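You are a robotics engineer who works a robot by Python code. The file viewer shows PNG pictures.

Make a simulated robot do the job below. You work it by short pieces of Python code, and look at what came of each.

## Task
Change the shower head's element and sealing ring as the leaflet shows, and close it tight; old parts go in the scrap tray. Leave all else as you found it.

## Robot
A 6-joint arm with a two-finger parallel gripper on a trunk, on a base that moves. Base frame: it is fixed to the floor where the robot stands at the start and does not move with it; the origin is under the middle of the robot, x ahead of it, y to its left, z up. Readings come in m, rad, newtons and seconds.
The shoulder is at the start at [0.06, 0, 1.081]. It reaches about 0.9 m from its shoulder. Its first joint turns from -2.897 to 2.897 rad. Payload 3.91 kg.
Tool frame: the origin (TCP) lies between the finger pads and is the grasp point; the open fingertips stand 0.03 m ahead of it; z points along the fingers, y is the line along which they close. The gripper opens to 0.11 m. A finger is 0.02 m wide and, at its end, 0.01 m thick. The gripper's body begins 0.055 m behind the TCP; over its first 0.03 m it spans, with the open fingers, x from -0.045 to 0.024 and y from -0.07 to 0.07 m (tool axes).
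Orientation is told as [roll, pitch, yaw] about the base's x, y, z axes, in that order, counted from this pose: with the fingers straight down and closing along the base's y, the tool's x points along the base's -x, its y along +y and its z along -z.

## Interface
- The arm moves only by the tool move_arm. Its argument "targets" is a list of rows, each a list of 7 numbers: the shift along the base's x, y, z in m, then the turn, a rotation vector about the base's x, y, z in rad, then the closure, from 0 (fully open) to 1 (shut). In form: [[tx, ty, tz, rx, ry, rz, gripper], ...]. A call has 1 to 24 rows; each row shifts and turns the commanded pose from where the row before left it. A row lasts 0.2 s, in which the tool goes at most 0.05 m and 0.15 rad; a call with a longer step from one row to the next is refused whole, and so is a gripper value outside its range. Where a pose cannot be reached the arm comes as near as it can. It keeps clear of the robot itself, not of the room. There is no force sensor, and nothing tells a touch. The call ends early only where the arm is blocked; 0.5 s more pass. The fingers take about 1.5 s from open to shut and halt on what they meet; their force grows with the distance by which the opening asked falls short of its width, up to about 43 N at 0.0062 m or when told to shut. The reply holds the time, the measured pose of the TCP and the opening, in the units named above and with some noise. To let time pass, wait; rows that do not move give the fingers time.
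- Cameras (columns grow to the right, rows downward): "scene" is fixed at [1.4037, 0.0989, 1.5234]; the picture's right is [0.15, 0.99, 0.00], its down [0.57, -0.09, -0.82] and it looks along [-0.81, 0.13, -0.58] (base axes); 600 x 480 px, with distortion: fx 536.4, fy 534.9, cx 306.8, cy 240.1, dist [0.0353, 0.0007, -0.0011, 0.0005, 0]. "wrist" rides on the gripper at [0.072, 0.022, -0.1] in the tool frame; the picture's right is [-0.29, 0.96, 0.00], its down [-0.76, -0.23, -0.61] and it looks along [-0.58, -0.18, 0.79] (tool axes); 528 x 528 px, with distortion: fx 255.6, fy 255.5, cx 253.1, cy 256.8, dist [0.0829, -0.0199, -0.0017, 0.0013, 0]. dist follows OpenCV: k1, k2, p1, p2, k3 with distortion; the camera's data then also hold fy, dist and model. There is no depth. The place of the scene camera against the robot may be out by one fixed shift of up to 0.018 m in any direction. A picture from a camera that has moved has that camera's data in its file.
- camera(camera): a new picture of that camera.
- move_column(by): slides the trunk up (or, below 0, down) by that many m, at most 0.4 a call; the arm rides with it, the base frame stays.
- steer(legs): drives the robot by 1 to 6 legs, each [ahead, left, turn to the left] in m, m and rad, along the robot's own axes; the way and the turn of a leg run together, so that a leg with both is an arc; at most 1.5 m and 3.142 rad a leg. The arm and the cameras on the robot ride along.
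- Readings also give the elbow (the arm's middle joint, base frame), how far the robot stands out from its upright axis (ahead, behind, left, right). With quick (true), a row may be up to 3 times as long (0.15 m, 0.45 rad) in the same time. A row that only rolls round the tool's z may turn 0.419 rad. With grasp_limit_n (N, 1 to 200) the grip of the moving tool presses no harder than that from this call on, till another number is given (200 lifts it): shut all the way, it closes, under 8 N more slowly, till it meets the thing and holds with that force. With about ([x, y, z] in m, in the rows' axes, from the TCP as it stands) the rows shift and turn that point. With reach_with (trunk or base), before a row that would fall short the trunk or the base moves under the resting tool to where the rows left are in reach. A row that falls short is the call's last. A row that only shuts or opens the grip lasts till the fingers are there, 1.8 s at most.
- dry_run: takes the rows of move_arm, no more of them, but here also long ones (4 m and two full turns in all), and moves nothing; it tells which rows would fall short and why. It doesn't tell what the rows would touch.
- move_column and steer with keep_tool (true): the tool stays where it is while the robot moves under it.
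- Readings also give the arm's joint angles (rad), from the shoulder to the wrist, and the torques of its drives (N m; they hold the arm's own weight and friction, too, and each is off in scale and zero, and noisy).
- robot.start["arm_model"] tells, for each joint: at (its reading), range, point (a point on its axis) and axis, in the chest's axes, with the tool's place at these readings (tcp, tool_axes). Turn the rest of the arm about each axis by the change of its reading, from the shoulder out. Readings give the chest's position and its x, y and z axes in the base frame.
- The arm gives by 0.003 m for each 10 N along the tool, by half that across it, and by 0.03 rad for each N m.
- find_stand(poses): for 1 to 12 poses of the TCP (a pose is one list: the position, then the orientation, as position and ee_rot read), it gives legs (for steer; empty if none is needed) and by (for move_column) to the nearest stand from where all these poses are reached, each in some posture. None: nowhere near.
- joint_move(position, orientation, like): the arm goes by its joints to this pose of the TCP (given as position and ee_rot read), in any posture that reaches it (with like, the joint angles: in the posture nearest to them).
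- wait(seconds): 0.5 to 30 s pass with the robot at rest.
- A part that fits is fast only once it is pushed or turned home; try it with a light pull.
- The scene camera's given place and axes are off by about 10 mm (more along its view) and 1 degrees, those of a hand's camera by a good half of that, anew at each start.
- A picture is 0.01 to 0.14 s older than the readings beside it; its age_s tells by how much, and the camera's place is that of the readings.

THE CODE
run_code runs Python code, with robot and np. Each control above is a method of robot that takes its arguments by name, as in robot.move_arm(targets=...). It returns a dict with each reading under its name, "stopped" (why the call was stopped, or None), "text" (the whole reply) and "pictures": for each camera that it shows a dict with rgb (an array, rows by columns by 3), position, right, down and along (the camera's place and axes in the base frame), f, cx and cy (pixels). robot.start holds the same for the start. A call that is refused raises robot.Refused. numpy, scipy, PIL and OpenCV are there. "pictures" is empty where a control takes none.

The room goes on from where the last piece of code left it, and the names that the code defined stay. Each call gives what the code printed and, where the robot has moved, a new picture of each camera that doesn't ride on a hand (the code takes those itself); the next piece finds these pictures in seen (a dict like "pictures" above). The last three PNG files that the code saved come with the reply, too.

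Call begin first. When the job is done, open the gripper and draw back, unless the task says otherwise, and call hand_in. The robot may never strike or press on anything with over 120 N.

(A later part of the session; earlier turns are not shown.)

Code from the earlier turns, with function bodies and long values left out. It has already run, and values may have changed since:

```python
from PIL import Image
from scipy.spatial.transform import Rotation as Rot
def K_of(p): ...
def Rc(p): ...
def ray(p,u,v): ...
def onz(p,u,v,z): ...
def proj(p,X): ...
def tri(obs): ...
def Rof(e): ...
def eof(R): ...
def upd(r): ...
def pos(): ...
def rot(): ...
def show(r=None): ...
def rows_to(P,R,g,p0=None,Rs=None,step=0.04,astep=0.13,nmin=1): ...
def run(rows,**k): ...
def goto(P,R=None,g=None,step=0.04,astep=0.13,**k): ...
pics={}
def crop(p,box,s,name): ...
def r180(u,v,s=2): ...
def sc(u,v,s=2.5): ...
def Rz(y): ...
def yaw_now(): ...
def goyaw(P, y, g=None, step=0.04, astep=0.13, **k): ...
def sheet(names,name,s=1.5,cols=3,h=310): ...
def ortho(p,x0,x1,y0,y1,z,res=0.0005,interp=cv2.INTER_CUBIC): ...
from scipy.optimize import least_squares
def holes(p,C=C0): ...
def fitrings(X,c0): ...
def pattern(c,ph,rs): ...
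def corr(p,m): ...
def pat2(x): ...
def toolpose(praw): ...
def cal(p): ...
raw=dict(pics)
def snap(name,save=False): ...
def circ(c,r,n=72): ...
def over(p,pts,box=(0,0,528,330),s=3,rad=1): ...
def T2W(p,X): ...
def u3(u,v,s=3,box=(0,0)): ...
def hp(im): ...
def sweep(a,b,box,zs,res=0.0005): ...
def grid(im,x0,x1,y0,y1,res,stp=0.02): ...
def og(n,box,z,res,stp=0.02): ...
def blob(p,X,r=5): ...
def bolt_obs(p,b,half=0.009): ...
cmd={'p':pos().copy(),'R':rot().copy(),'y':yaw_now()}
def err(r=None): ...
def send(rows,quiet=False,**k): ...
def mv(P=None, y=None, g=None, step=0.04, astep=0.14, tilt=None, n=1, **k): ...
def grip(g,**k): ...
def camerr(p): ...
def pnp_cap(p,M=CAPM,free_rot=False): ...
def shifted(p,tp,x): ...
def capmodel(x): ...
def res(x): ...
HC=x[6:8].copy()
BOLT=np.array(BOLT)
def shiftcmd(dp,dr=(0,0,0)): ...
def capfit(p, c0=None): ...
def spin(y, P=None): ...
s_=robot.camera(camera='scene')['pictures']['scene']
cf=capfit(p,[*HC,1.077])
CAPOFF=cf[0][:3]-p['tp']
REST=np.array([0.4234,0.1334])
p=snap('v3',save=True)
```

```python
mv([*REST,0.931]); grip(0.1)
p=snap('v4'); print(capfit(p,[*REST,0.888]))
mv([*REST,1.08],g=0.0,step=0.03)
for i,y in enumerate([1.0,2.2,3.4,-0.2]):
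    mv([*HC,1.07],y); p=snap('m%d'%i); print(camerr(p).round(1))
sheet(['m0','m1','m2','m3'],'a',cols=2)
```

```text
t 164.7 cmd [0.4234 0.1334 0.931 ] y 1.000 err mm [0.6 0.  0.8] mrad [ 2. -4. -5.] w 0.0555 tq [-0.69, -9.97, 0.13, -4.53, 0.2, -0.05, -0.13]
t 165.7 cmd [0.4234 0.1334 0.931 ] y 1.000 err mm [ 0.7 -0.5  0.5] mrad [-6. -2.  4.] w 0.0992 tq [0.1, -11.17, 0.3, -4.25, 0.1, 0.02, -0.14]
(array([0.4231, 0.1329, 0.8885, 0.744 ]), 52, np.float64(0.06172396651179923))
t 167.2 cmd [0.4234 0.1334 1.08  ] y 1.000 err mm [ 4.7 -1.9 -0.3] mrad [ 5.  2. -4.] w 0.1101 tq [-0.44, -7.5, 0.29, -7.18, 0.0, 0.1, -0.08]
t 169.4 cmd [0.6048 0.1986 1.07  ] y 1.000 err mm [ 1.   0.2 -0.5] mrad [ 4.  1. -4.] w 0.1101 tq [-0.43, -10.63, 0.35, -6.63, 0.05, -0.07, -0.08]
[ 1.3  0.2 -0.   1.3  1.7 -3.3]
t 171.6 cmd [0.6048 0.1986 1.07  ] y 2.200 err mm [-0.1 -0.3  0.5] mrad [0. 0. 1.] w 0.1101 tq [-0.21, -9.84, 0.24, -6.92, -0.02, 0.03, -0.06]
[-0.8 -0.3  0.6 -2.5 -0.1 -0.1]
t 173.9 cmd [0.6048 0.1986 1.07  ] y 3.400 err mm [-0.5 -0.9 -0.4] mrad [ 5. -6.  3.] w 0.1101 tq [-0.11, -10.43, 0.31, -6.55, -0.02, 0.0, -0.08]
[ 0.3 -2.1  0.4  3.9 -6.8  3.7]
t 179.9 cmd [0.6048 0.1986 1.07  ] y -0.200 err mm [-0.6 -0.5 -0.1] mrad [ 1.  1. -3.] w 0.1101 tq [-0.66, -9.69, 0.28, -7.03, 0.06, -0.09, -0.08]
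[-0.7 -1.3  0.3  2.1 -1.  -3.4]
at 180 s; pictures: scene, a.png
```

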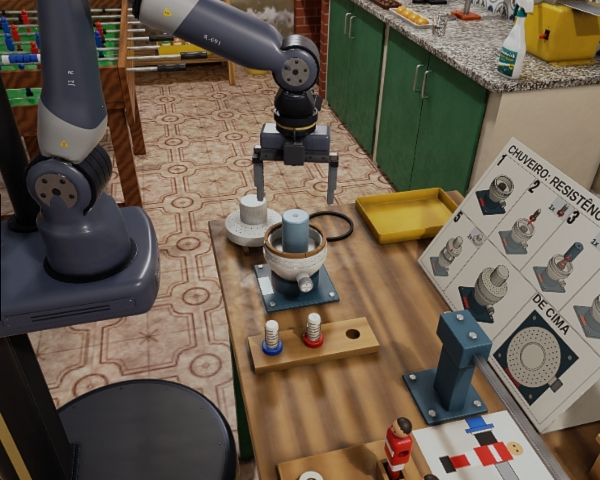

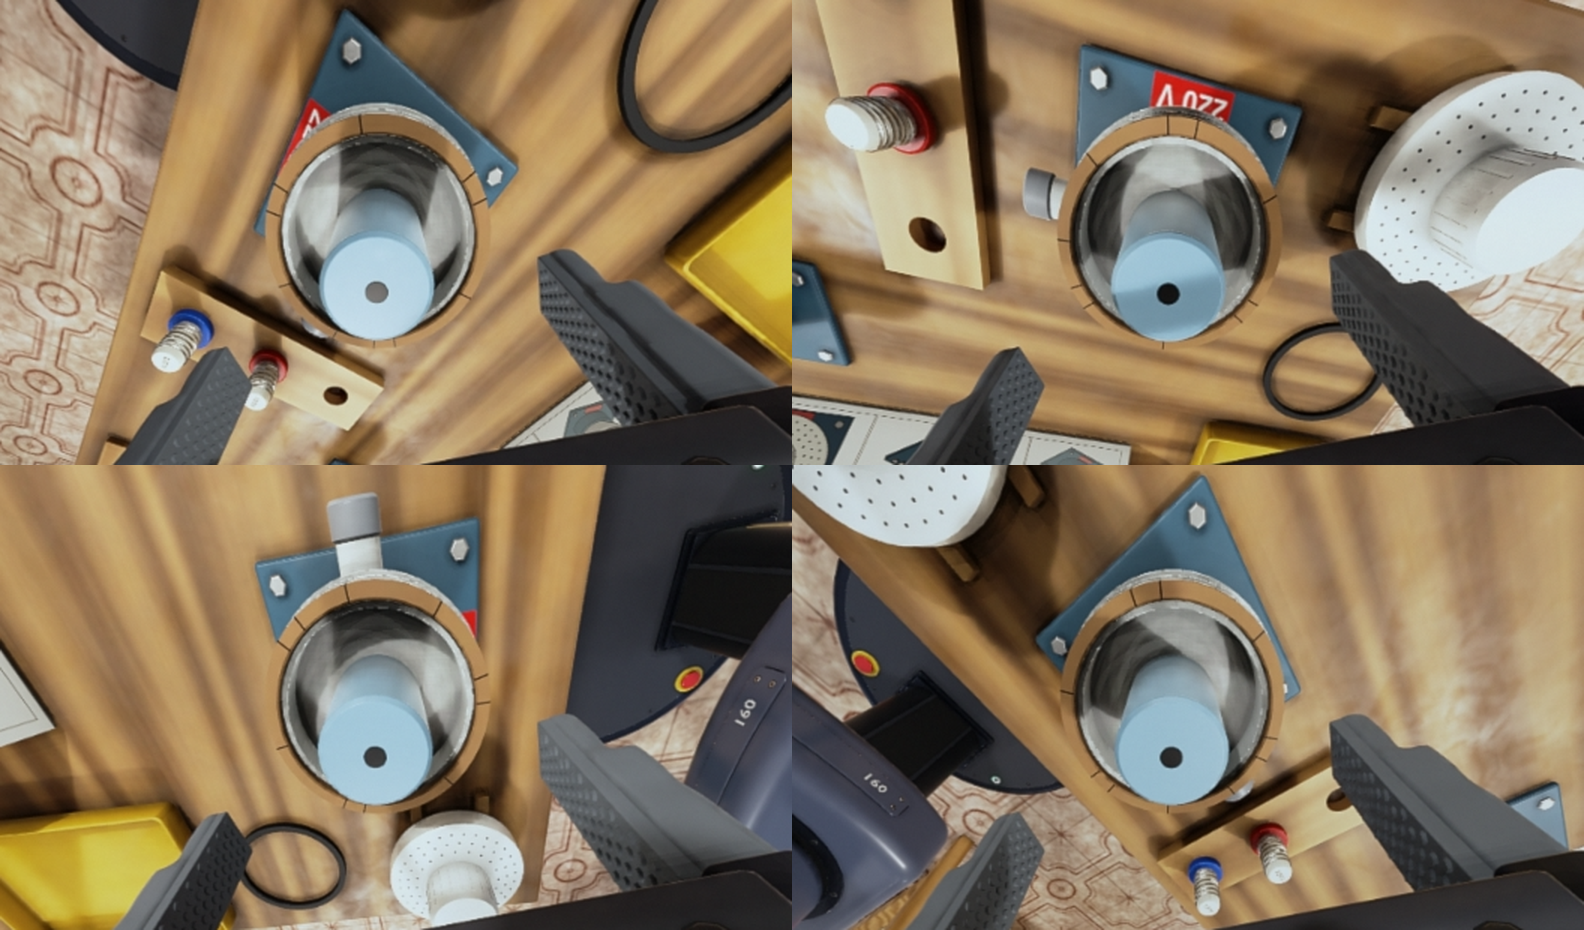

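```python
def s15(u,v,i): return ((u-792*(i%2)+.5)/1.5-.5,(v-465*(i//2)+.5)/1.5-.5)
print(tri([(pics['m%d'%i],*s15(u,v,i)) for i,(u,v) in enumerate([(376.5,292),(1168,293),(375,757),(1171,757)])]))
b=(HC[0]-.075,HC[0]+.075,HC[1]-.075,HC[1]+.075)
Image.fromarray(np.vstack([np.hstack([og('m%d'%i,b,z,0.000375,0.02) for i in range(4)]) for z in (0.955,0.962)])).save('a.png')
mv([*HC,1.10],1.9)
# tilted look from the robot's side
Rt=Rof([0,-0.55,1.9]); tl=Rot.from_matrix(Rt@Rz(1.9).T).as_rotvec()
P=np.array([*HC,0.96])-Rt[:,2]*0.12; print(P, robot.dry_run(targets=rows_to(P,Rt,0))['text'])
```

```text
(array([0.6051, 0.1982, 1.0093]), [0.0008503632641694853, 0.0007217634539462485, 0.0006956002857977685, 0.0008664484838704419])
t 183.4 cmd [0.6048 0.1986 1.1   ] y 1.900 err mm [-1.  -0.1  0.4] mrad [-4.  4. -0.] w 0.1101 tq [-0.24, -9.39, 0.21, -7.32, -0.02, 0.0, -0.07]
[0.625  0.1392 1.0623] every row is in reach
at 183 s; pictures: scene, a.png
```

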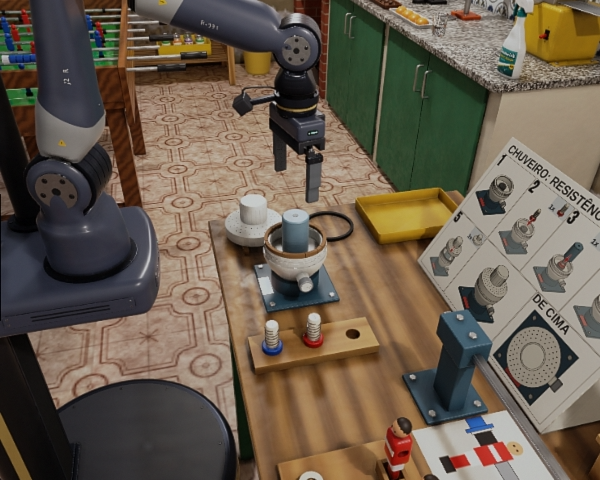

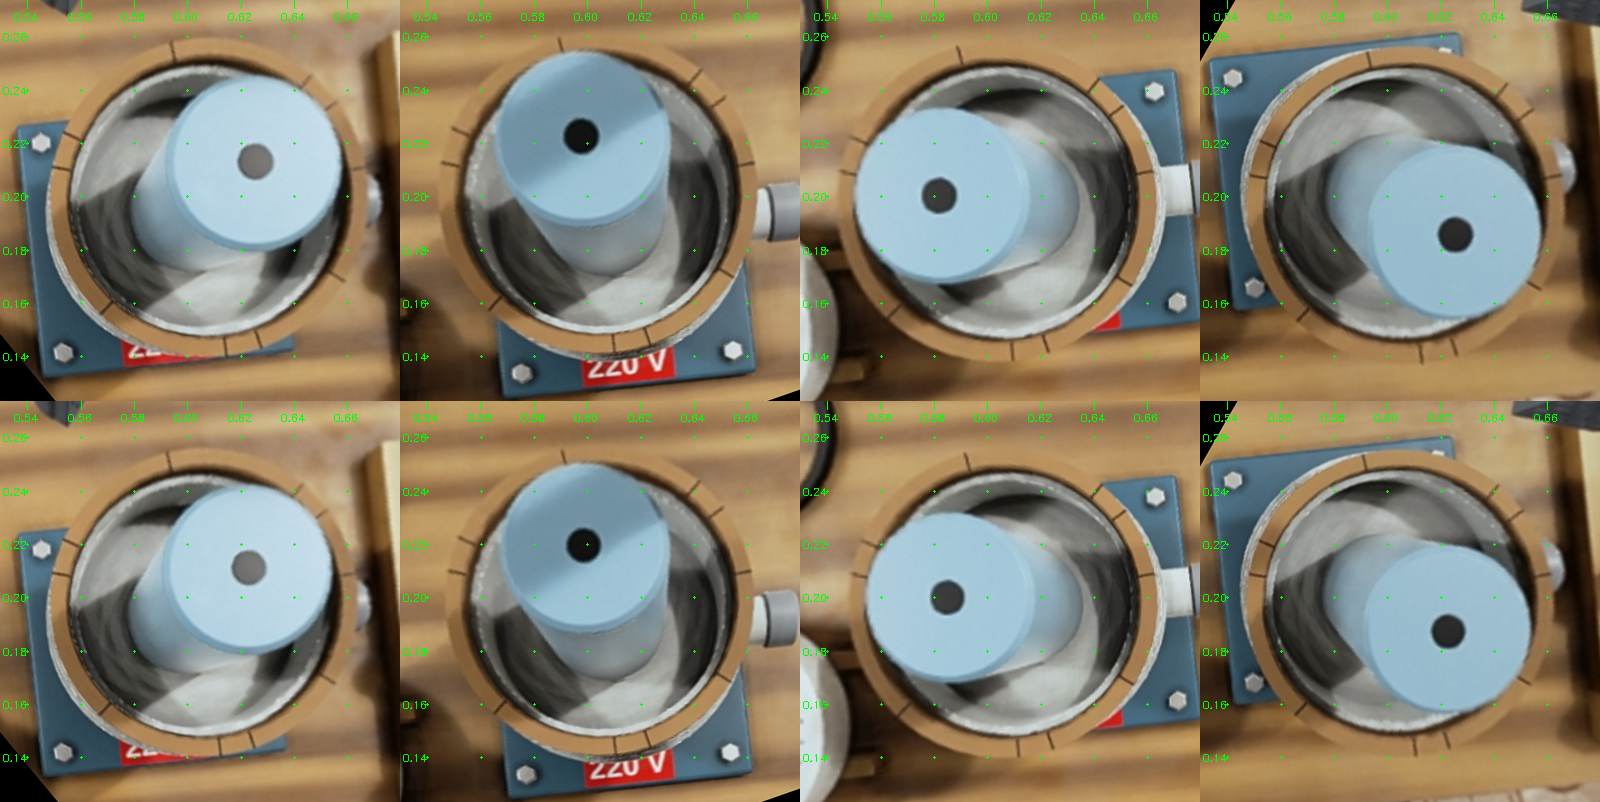

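```python
Rt=Rof([0,-0.65,1.9]); tl=Rot.from_matrix(Rt@Rz(1.9).T).as_rotvec()
P=np.array([*HC,0.96])-Rt[:,2]*0.10; print(P, robot.dry_run(targets=rows_to(P,Rt,0))['text'])
mv(P+[0,0,0.03],tilt=tl); mv(P)
p=snap('m4'); 
Image.fromarray(over(p,[circ([*HC,0.9595],0.0575),circ([*HC,0.9595],0.0515)],box=(140,40,370,250),s=6)).save('a.png')
```

```text
[0.6243 0.1413 1.0396] every row is in reach
t 184.9 cmd [0.6243 0.1413 1.0696] y 1.900 err mm [-0.3 -1.   1.8] mrad [-6.  1.  2.] w 0.1101 tq [-0.33, -5.09, 0.23, -5.99, 0.43, -0.12, -0.06]
t 185.6 cmd [0.6243 0.1413 1.0396] y 1.900 err mm [-0.1 -0.2 -1.2] mrad [-6.  1.  2.] w 0.1101 tq [-0.38, -5.78, 0.25, -5.69, 0.35, 0.0, -0.08]
at 186 s; pictures: scene, a.png
```

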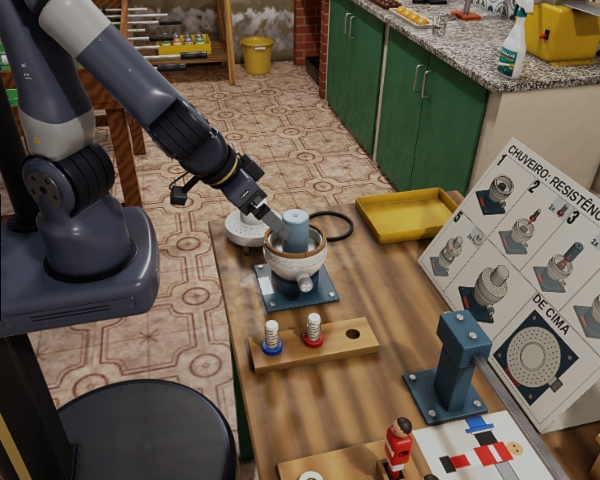

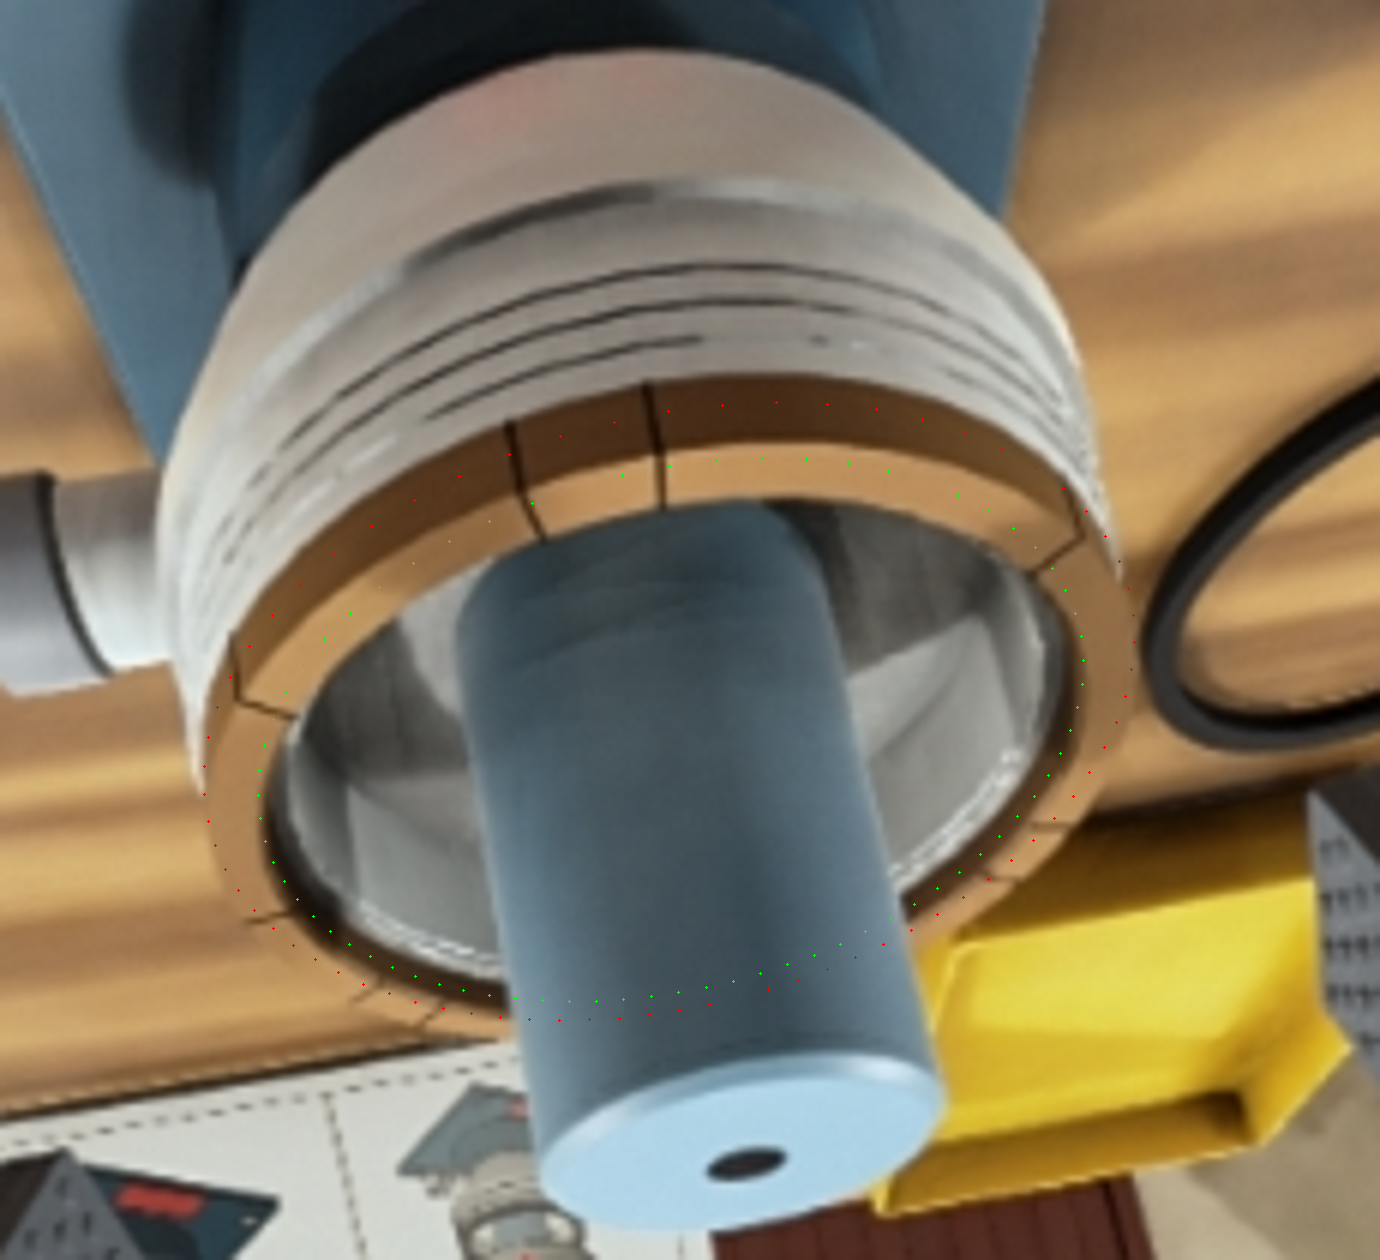

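```python
BOLT[:,2]=0.86
def refine(p,extra=(),verbose=True):
    ob=[(b,bolt_obs(p,b)) for b in BOLT]; ob=[(b,uv) for b,uv in ob if uv is not None]+list(extra)
    if not ob: return p
    X=np.array([b for b,_ in ob]); U=np.array([u for _,u in ob])
    s=least_squares(lambda d:np.r_[(proj(shifted(p,p['tp'],d),X)-U).ravel()/0.3,d/np.array([.0007]*3+[.0015]*3)],np.zeros(6),x_scale=.001)
    q=shifted(p,p['tp'],s.x); q['tp']=p['tp']+s.x[:3]; q['tR']=Rot.from_rotvec(s.x[3:]).as_matrix()@p['tR']
    if verbose: print(len(ob),(s.x*1000).round(1))
    return q
for i in range(5): pics['m%d'%i]=refine(cal(raw['m%d'%i]))
print(tri([(pics['m%d'%i],*s15(u,v,i)) for i,(u,v) in enumerate([(376.5,292),(1168,293),(375,757),(1171,757)])]+[(pics['m4'],*u3(746,1164,6,(140,40)))]))
b=(0.595,0.645,0.13,0.16)
Image.fromarray(np.vstack([np.hstack([og('m%d'%i,b,z,0.00015,0.01) for i in range(5)]) for z in (0.958,0.961,0.964)])).save('a.png')
```

```text
2 [-0.8  0.2  0.2  0.2  0.8 -0.4]
2 [ 0.2  0.2 -0.4  0.3 -0.2 -0.5]
2 [-1.1  0.6 -0.3  0.6  1.1 -0.4]
2 [ 0.2  0.3  0.4  0.2 -0.1  0.1]
(array([0.6049, 0.1985, 1.01  ]), [0.00012037579690050188, 5.1751371270274886e-05, 0.00012977302589834395, 0.0005344019596906633, 0.0004677851139339876])
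at 186 s; pictures: a.png
```

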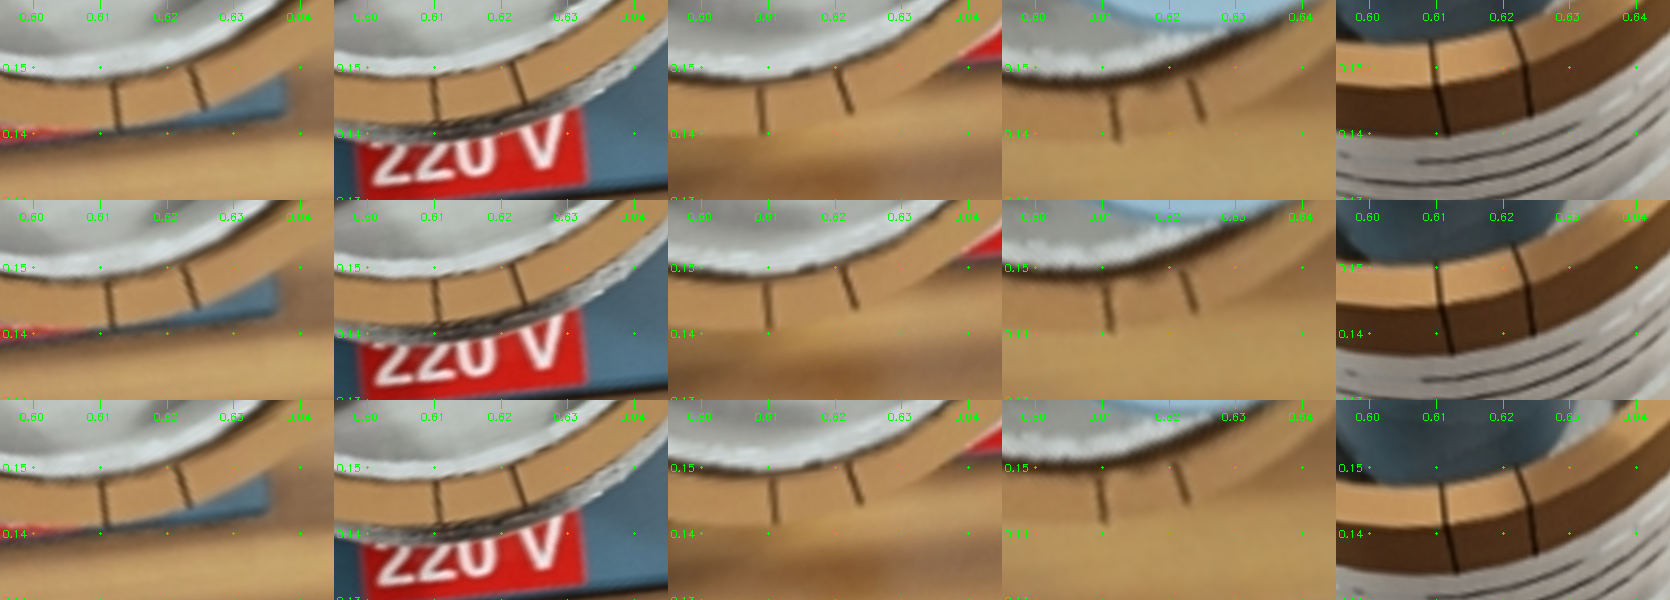

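```python
b=(0.28,0.62,0.34,0.64)
Image.fromarray(np.hstack([og('k1',b,0.875,0.0006,0.04),og('k2',b,0.875,0.0006,0.04),og('l3',b,0.875,0.0006,0.04)])).save('a.png')
b=(0.62,0.98,0.08,0.50)
Image.fromarray(np.hstack([og('k0',b,0.85,0.0006,0.04),og('h5',b,0.872,0.0006,0.04)])).save('b.png')
mv([HC[0],HC[1]-0.054,1.09],1.0,tilt=[0,0,0])
mv([HC[0],HC[1]-0.054,1.06],0.1,g=0.84); grip(0.84)
p=snap('n0',save=True)
```

```text
t 187.6 cmd [0.6048 0.1446 1.09  ] y 1.062 err mm [ 0.1  0.6 -0.5] mrad [-2.  1. -3.] w 0.1101 tq [0.1, -7.81, 0.31, -6.7, 0.04, -0.03, -0.15]
t 189.3 cmd [0.6048 0.1446 1.06  ] y 0.100 err mm [ 0.1 -2.9  0.8] mrad [-3.  2.  4.] w 0.0177 tq [-0.03, -7.87, 0.32, -6.81, 0.02, 0.09, -0.15]
t 189.6 cmd [0.6048 0.1446 1.06  ] y 0.100 err mm [ 0.1 -2.9  0.9] mrad [-2.  2.  5.] w 0.0177 tq [0.08, -8.29, 0.2, -6.59, 0.06, 0.04, -0.15]
at 190 s; pictures: scene, a.png, b.png, n0.png
```

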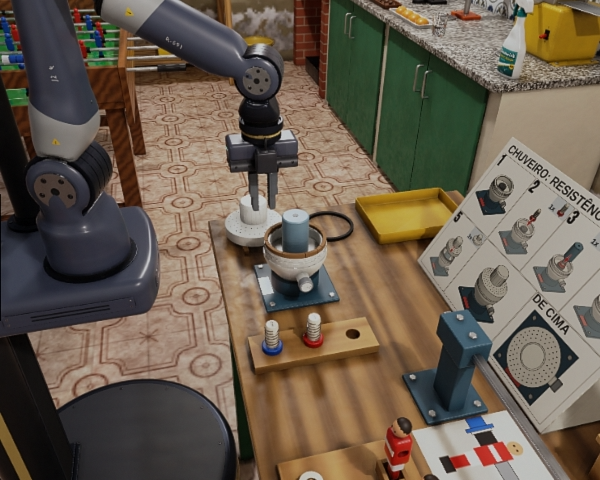

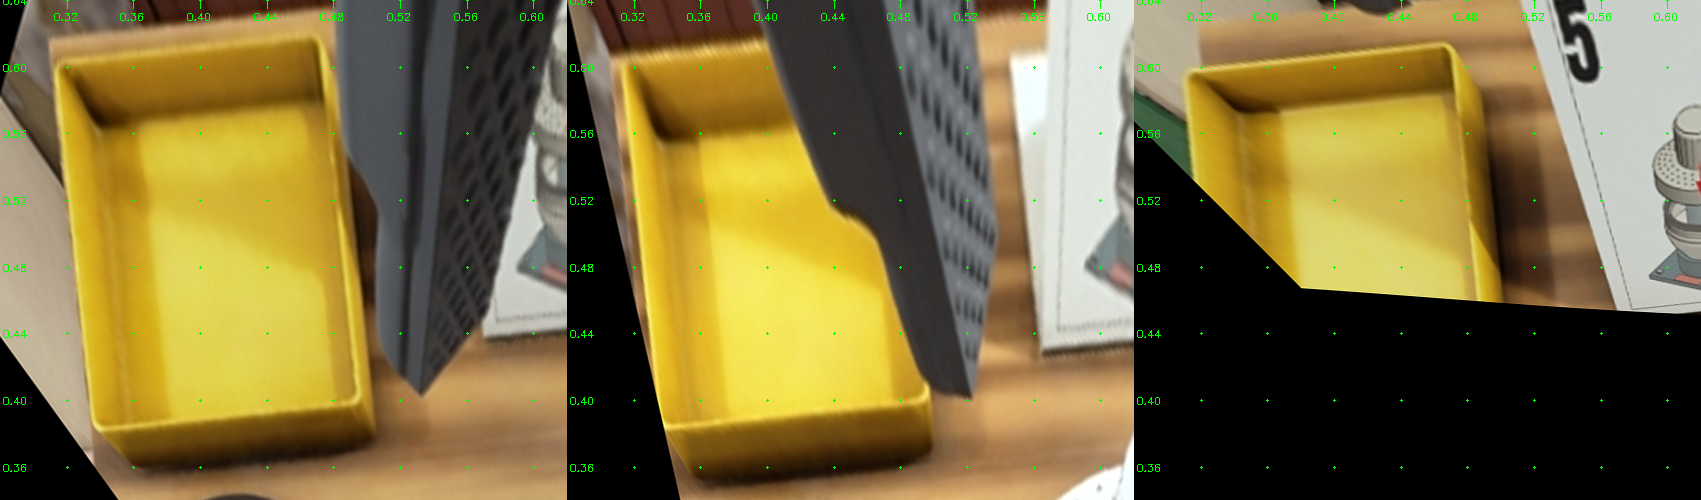

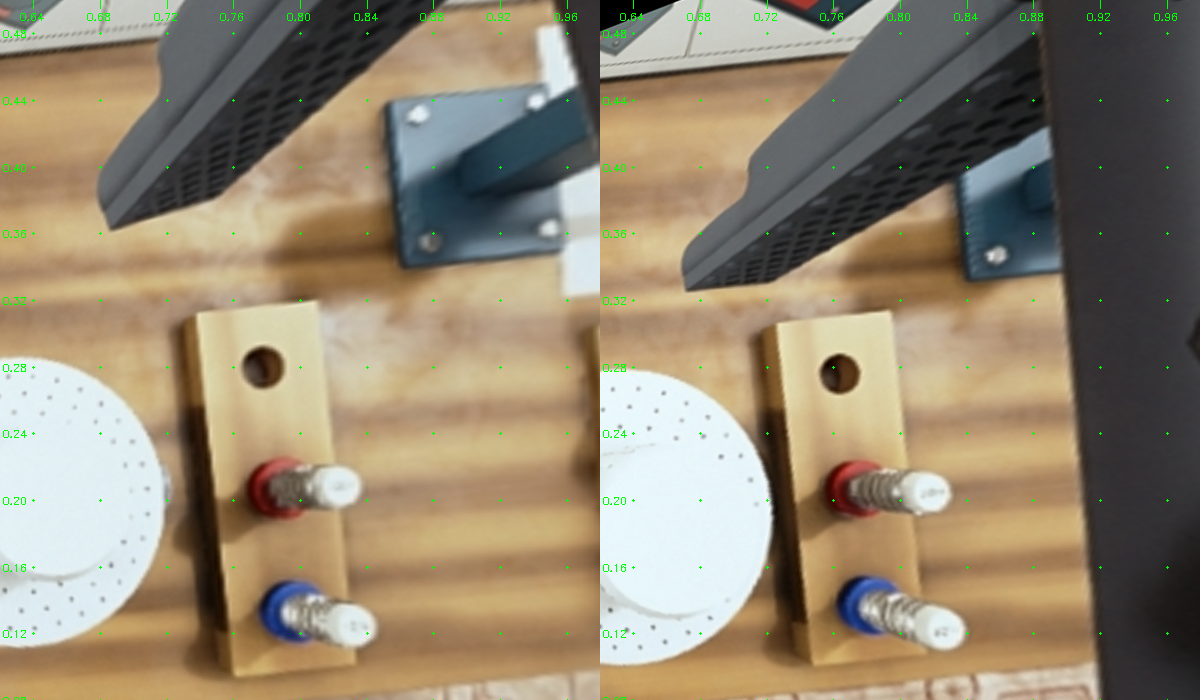

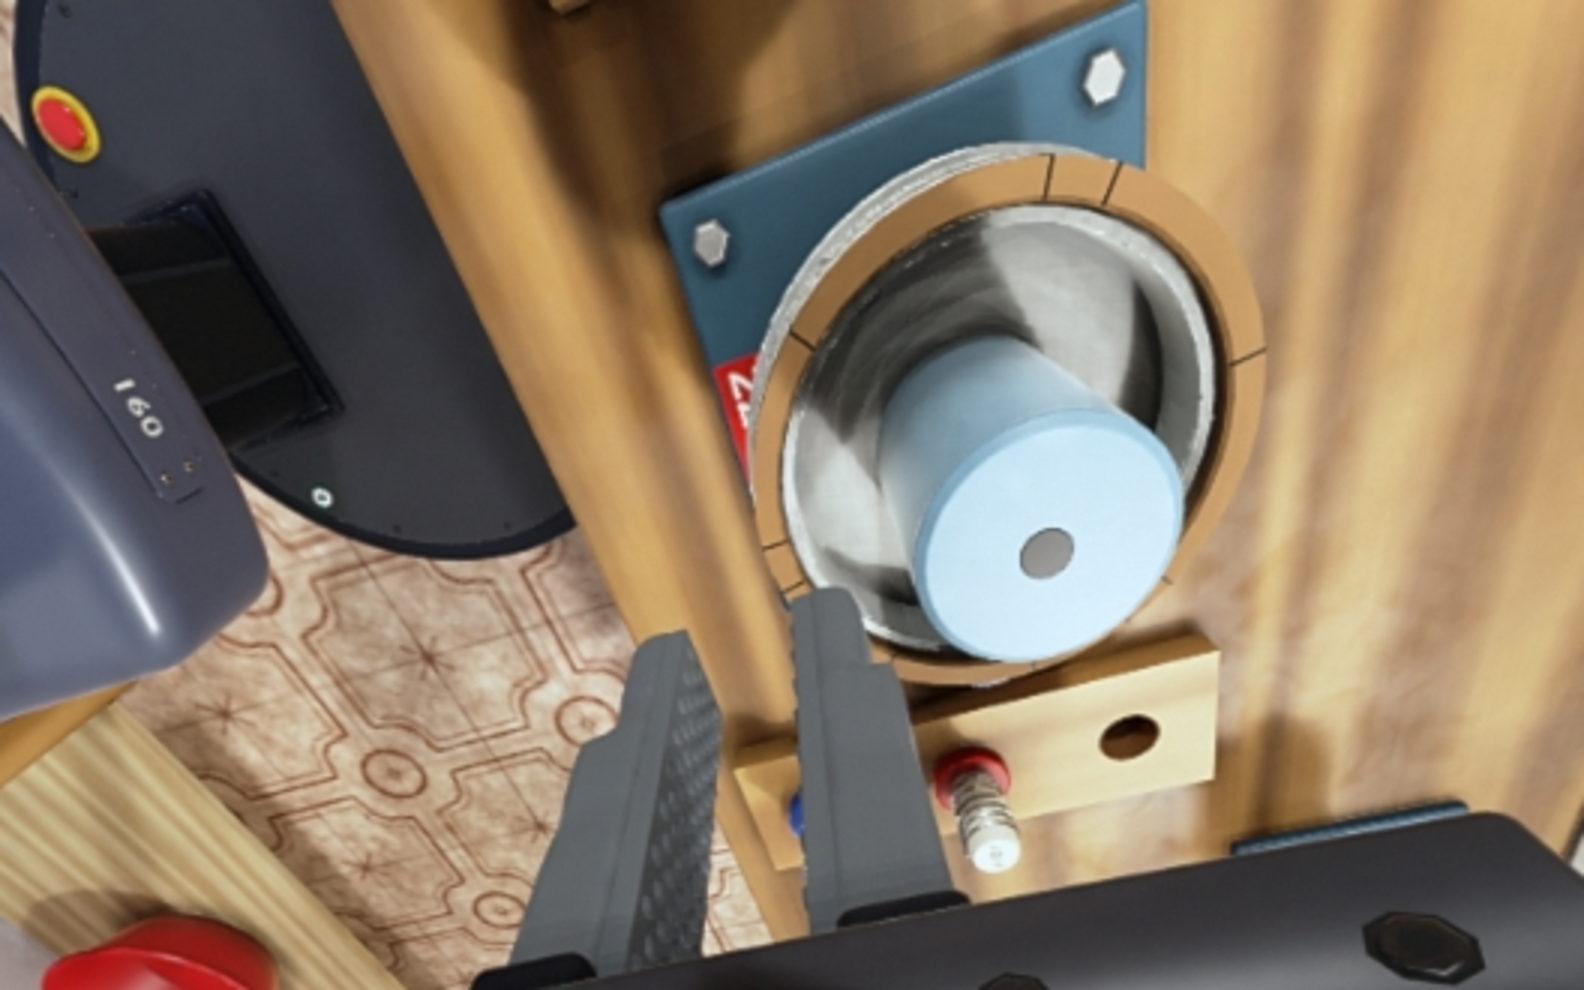

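```python
def intool(p,u,v,axis,val):
    o,d=ray(p,u,v); o=p['tR'].T@(o-p['tp']); d=p['tR'].T@d; return o+d*(val-o[axis])/d[axis]
p=pics['n0']
for nm,(u,v) in dict(Rtip_in=(793,601),Rtip_out=(850,592),Rstep=(870,662),Rstep2=(890,662),Rup=(948,890),Rup_in=(808,930),Ltip_in=(686,630),Ltip_out=(640,640),Lstep=(615,730),Lstep2=(583,745),Lup=(510,955),Lup_in=(632,950)).items():
    print(nm,intool(p,*u3(u,v),0,0.01)*1000)
for P,y in [([0.41,0.47,0.885],0.1),([0.41,0.44,0.885],0.1),([0.41,0.44,0.98],0.1),([0.42,0.42,1.02],0.1)]:
    print(robot.dry_run(targets=[list(map(float,np.r_[np.array(P)-cmd['p'],0,0,y-cmd['y'],0.84]))])['text'])
```

```text
Rtip_in [10.     10.3243 26.9027]
Rtip_out [10.     20.0267 24.084 ]
Rstep [10.     20.9266  0.6519]
Rstep2 [10.     23.5997 -0.7629]
Rup [ 10.      23.6411 -43.9009]
Rup_in [ 10.       9.8591 -45.3917]
Ltip_in [10.     -9.2898 27.644 ]
Ltip_out [ 10.     -18.2442  28.8992]
Lstep [ 10.     -18.3754   0.6281]
Lstep2 [ 10.     -23.2762  -1.2445]
Lup [ 10.     -23.8115 -40.3306]
Lup_in [ 10.      -8.9365 -43.3103]
every row is in reach
every row is in reach
every row is in reach
every row is in reach
at 190 s; pictures: scene
```

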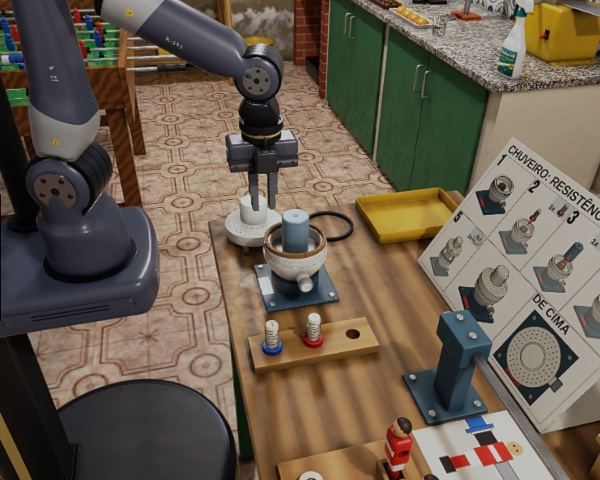

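```python
def look(name,save=False,extra=()):
    p=refine(snap(name,save),verbose=False); pics[name]=p; print('   true-cmd',camerr(p).round(1),'tp',p['tp']); return p
PG=np.array([HC[0],HC[1]-0.0535])
mv([*PG,1.045],0.0); look('n1')
mv([*PG,1.005],step=0.015); p=look('n2',True)
```

```text
t 190.3 cmd [0.6048 0.1451 1.045 ] y 0.000 err mm [ 0.4 -3.5  0.3] mrad [-2.  2. -4.] w 0.0177 tq [-0.4, -8.49, 0.27, -6.12, 0.03, -0.07, -0.17]
   true-cmd [-0.9 -4.1 -0.5 -2.7  1.9 -3.1] tp [0.6039 0.141  1.0445]
t 191.2 cmd [0.6048 0.1451 1.005 ] y 0.000 err mm [-0.7 -0.7  0.5] mrad [ 0.  2. -2.] w 0.0177 tq [0.19, -9.43, 0.32, -5.43, 0.03, -0.04, -0.15]
   true-cmd [-1.3 -1.9 -0.2 -2.3  2.3 -0.2] tp [0.6035 0.1432 1.0048]
at 191 s; pictures: scene, n2.png
```

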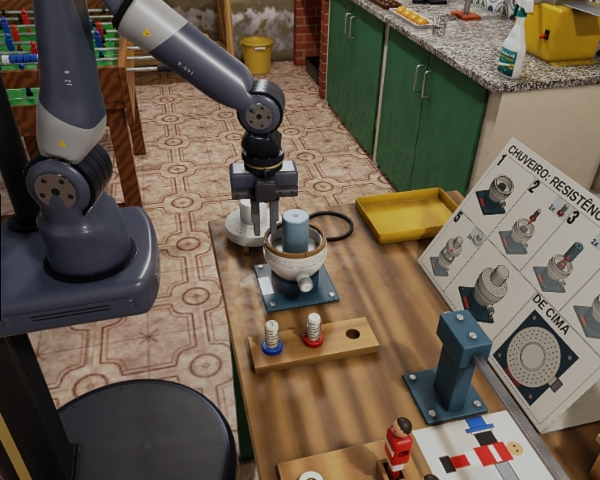

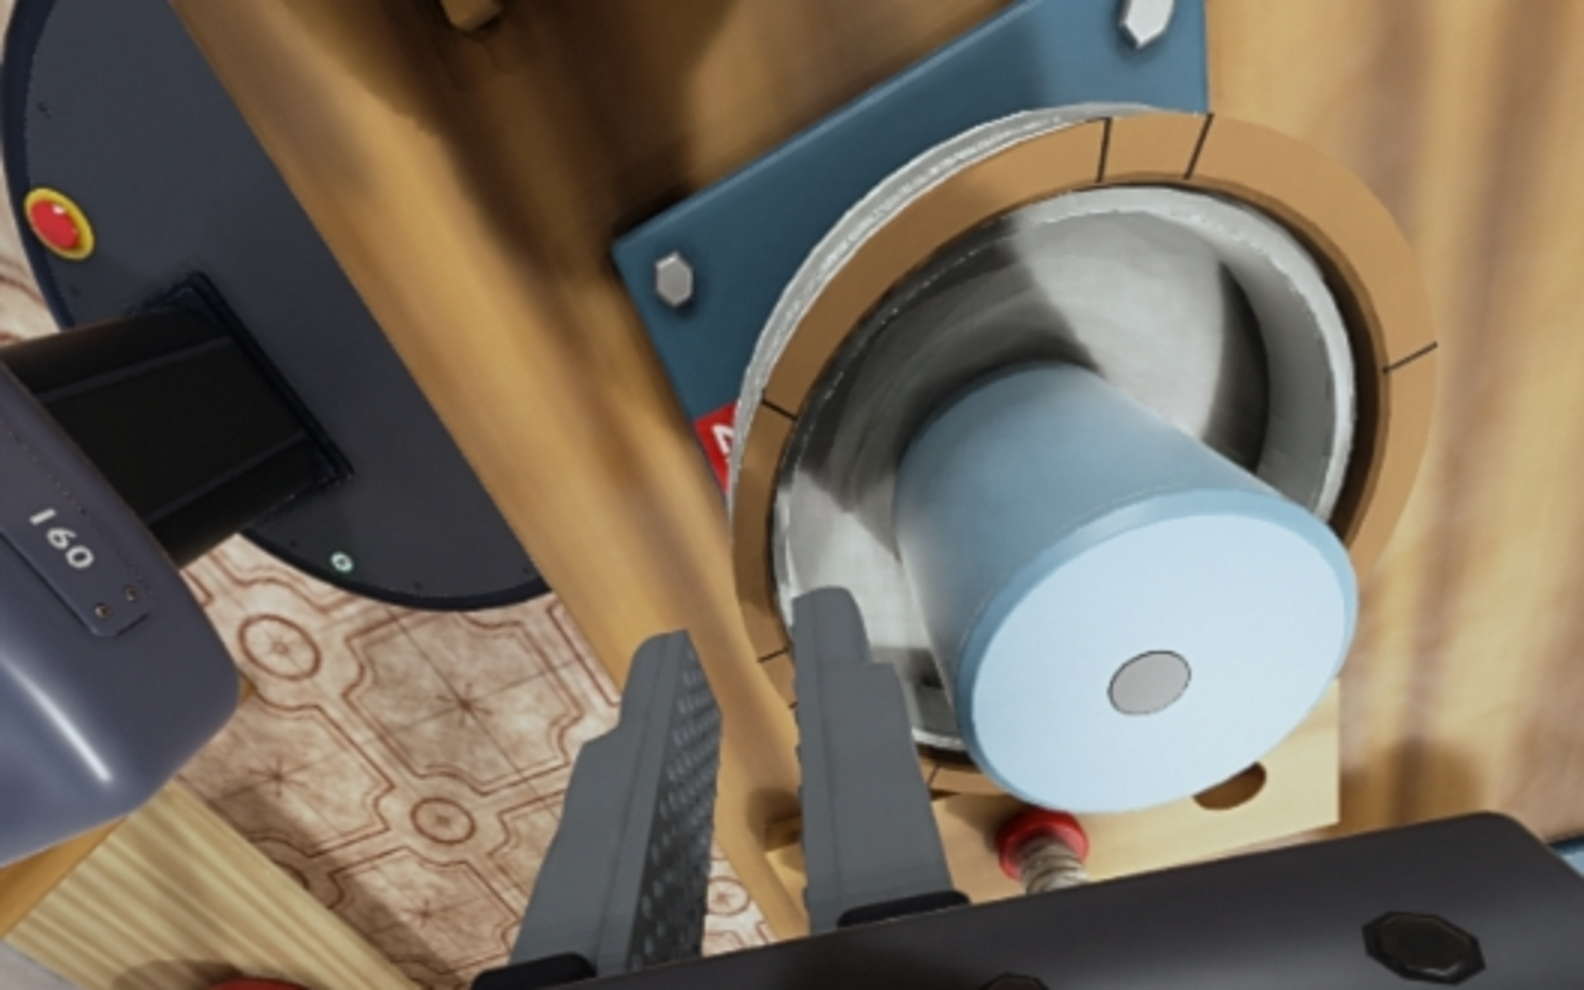

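```python
shiftcmd([-0.001,-0.0015,0])
mv([*PG,0.996],step=0.005); p=look('n3')
mv([*PG,0.9885],step=0.004); p=look('n4')
Image.fromarray(over(p,[circ([*HC,0.9635],0.0575),circ([*HC,0.9635],0.0505),T2W(p,[[x,y*0.0089,0.03] for x in(-.01,.01) for y in (-1,1)])],rad=2)).save('a.png')
```

```text
t 192.1 cmd [0.6048 0.1451 0.996 ] y -0.000 err mm [ 0.4 -1.5 -0.5] mrad [ 0.  2. -2.] w 0.0177 tq [-0.43, -9.52, 0.3, -5.93, 0.01, 0.04, -0.06]
   true-cmd [-0.4 -1.3 -0.3 -3.5  1.6 -0.6] tp [0.6044 0.1438 0.9957]
t 192.8 cmd [0.6048 0.1451 0.9885] y 0.000 err mm [1.  0.5 0.7] mrad [ 0.  2. -2.] w 0.0177 tq [0.25, -9.37, 0.28, -5.33, 0.04, -0.04, -0.15]
   true-cmd [ 0.2 -0.4  1.3 -3.2  1.1 -1.7] tp [0.605  0.1448 0.9898]
at 193 s; pictures: scene, a.png
```

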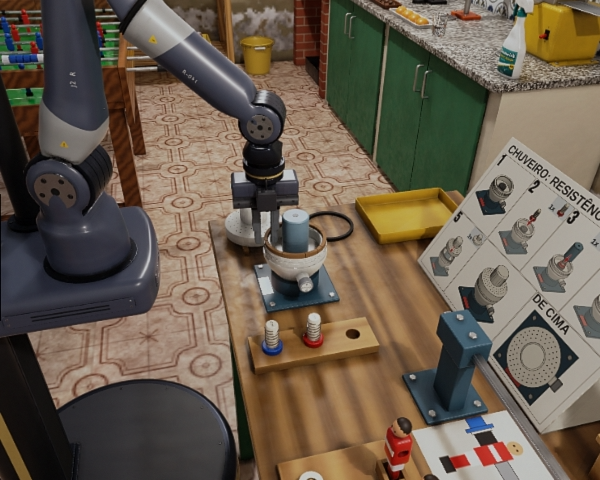

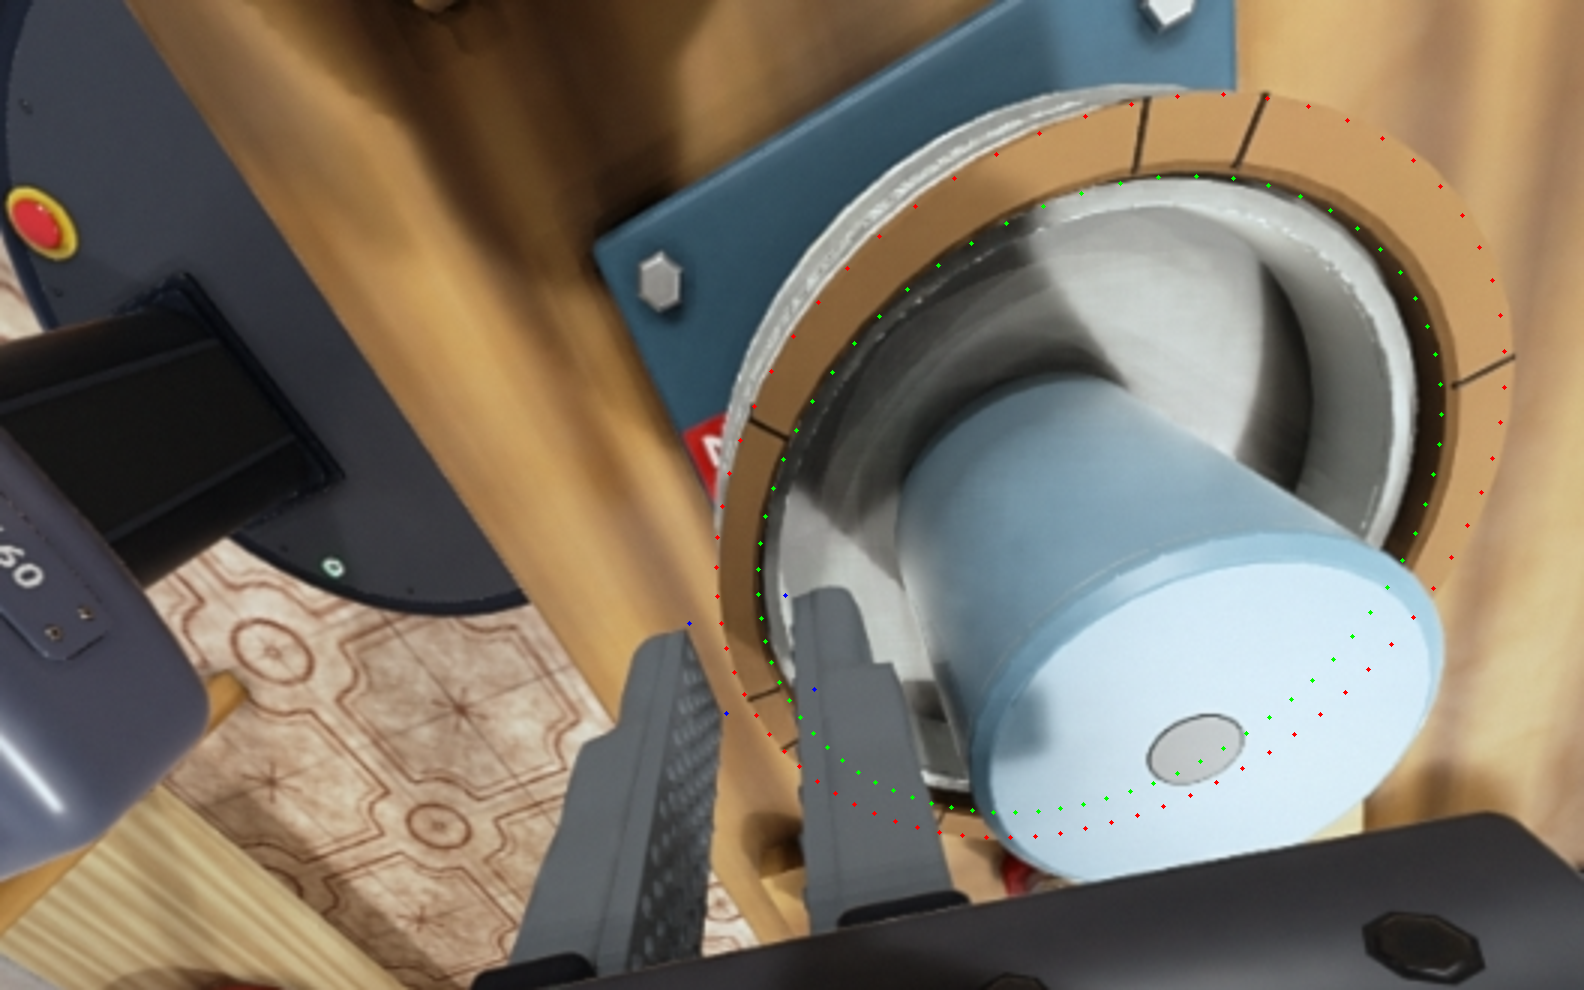

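```python
mv([*PG,0.9878]); grip(1.0); p=look('n5')
mv([*PG,0.992]); mv([*PG,0.998],step=0.003); p=look('n6')
sheet(['n5','n6'],'a',cols=2)
s_=robot.camera(camera='scene')['pictures']['scene']; crop(s_,(230,180,350,300),7,'b')
```

```text
t 193.1 cmd [0.6048 0.1451 0.9878] y -0.000 err mm [1.  0.4 1.5] mrad [ 0.  2. -2.] w 0.0177 tq [-0.01, -9.81, 0.29, -5.4, 0.06, 0.02, -0.1]
t 193.9 cmd [0.6048 0.1451 0.9878] y 0.000 err mm [0.7 0.8 1.3] mrad [-2.  2.  0.] w 0.0056 tq [0.12, -9.74, 0.28, -5.17, 0.06, 0.01, -0.14]
   true-cmd [-0.  -0.   1.8 -2.9  0.6 -1.5] tp [0.6047 0.1451 0.9896]
t 194.4 cmd [0.6048 0.1451 0.992 ] y 0.000 err mm [1.2 0.2 2. ] mrad [-2.  2.  0.] w 0.0056 tq [0.05, -8.82, 0.24, -5.75, 0.02, 0.05, -0.07]
t 195.3 cmd [0.6048 0.1451 0.998 ] y -0.000 err mm [0.8 1.5 0.6] mrad [-2.  2. -1.] w 0.0056 tq [-0.15, -9.39, 0.31, -5.8, 0.03, 0.05, -0.1]
   true-cmd [ 0.   0.9  1.  -1.7  0.6 -1.6] tp [0.6048 0.146  0.999 ]
at 195 s; pictures: scene, a.png, b.png
```

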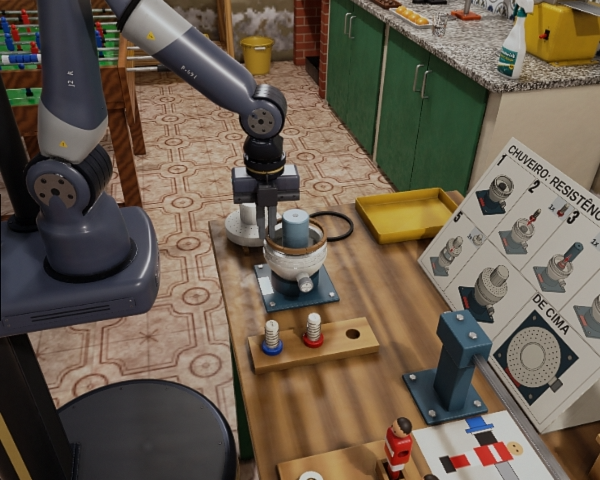

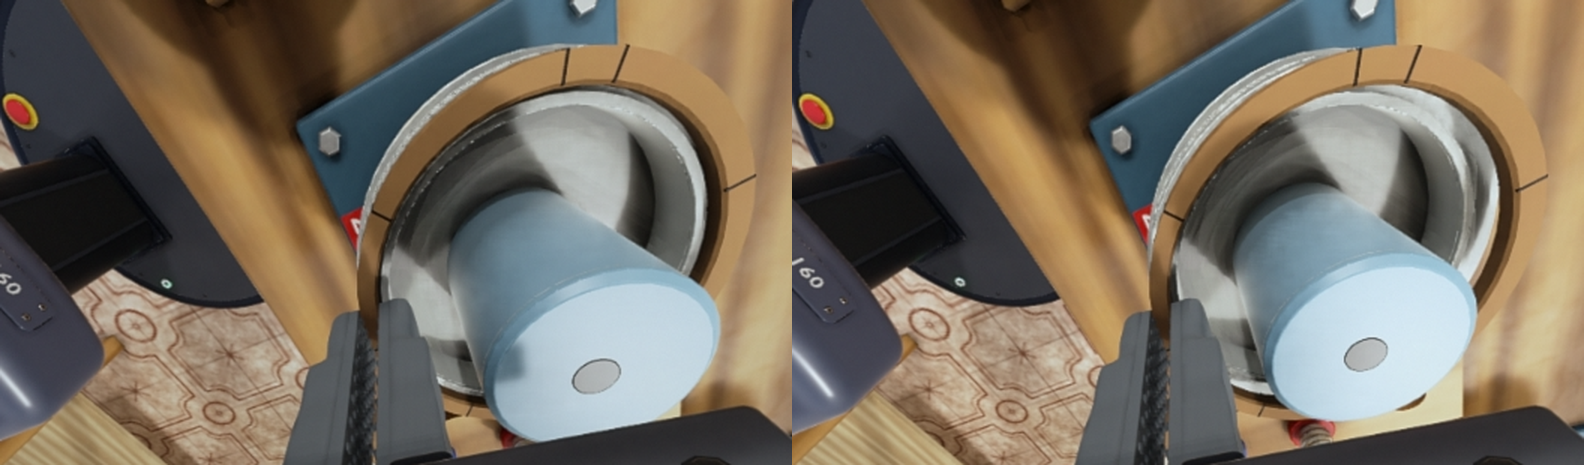

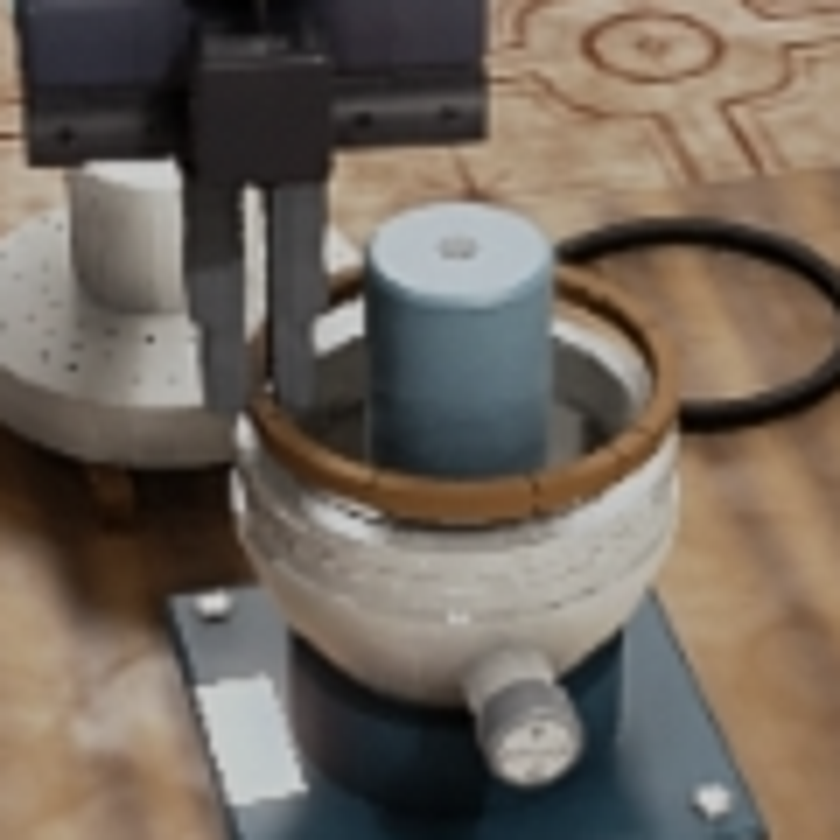

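```python
mv([*PG,1.075],step=0.015)
mv([0.45,0.38,1.06],0.1,step=0.03)
mv([0.406,0.468,0.98],step=0.025)
mv([0.406,0.468,0.92],step=0.02); p=snap('n7',True)
```

```text
t 197.0 cmd [0.6048 0.1451 1.075 ] y 0.000 err mm [2.2 0.5 0.6] mrad [-2.  2. -1.] w 0.0056 tq [0.27, -7.48, 0.22, -6.83, 0.07, -0.06, -0.15]
t 200.1 cmd [0.45 0.38 1.06] y 0.100 err mm [ 3.2  0.2 -0.3] mrad [ 3.  0. -1.] w 0.0056 tq [0.31, -18.75, 0.35, -7.34, 0.08, -0.03, -0.17]
t 201.8 cmd [0.406 0.468 0.98 ] y 0.100 err mm [1.5 0.  0.2] mrad [ 3.  0. -1.] w 0.0056 tq [0.21, -22.76, 0.23, -7.44, 0.13, -0.08, -0.13]
t 202.9 cmd [0.406 0.468 0.92 ] y 0.100 err mm [2.4 1.2 0. ] mrad [ 3.  0. -1.] w 0.0056 tq [0.04, -23.11, 0.2, -7.24, 0.06, -0.06, -0.12]
at 203 s; pictures: scene, n7.png
```

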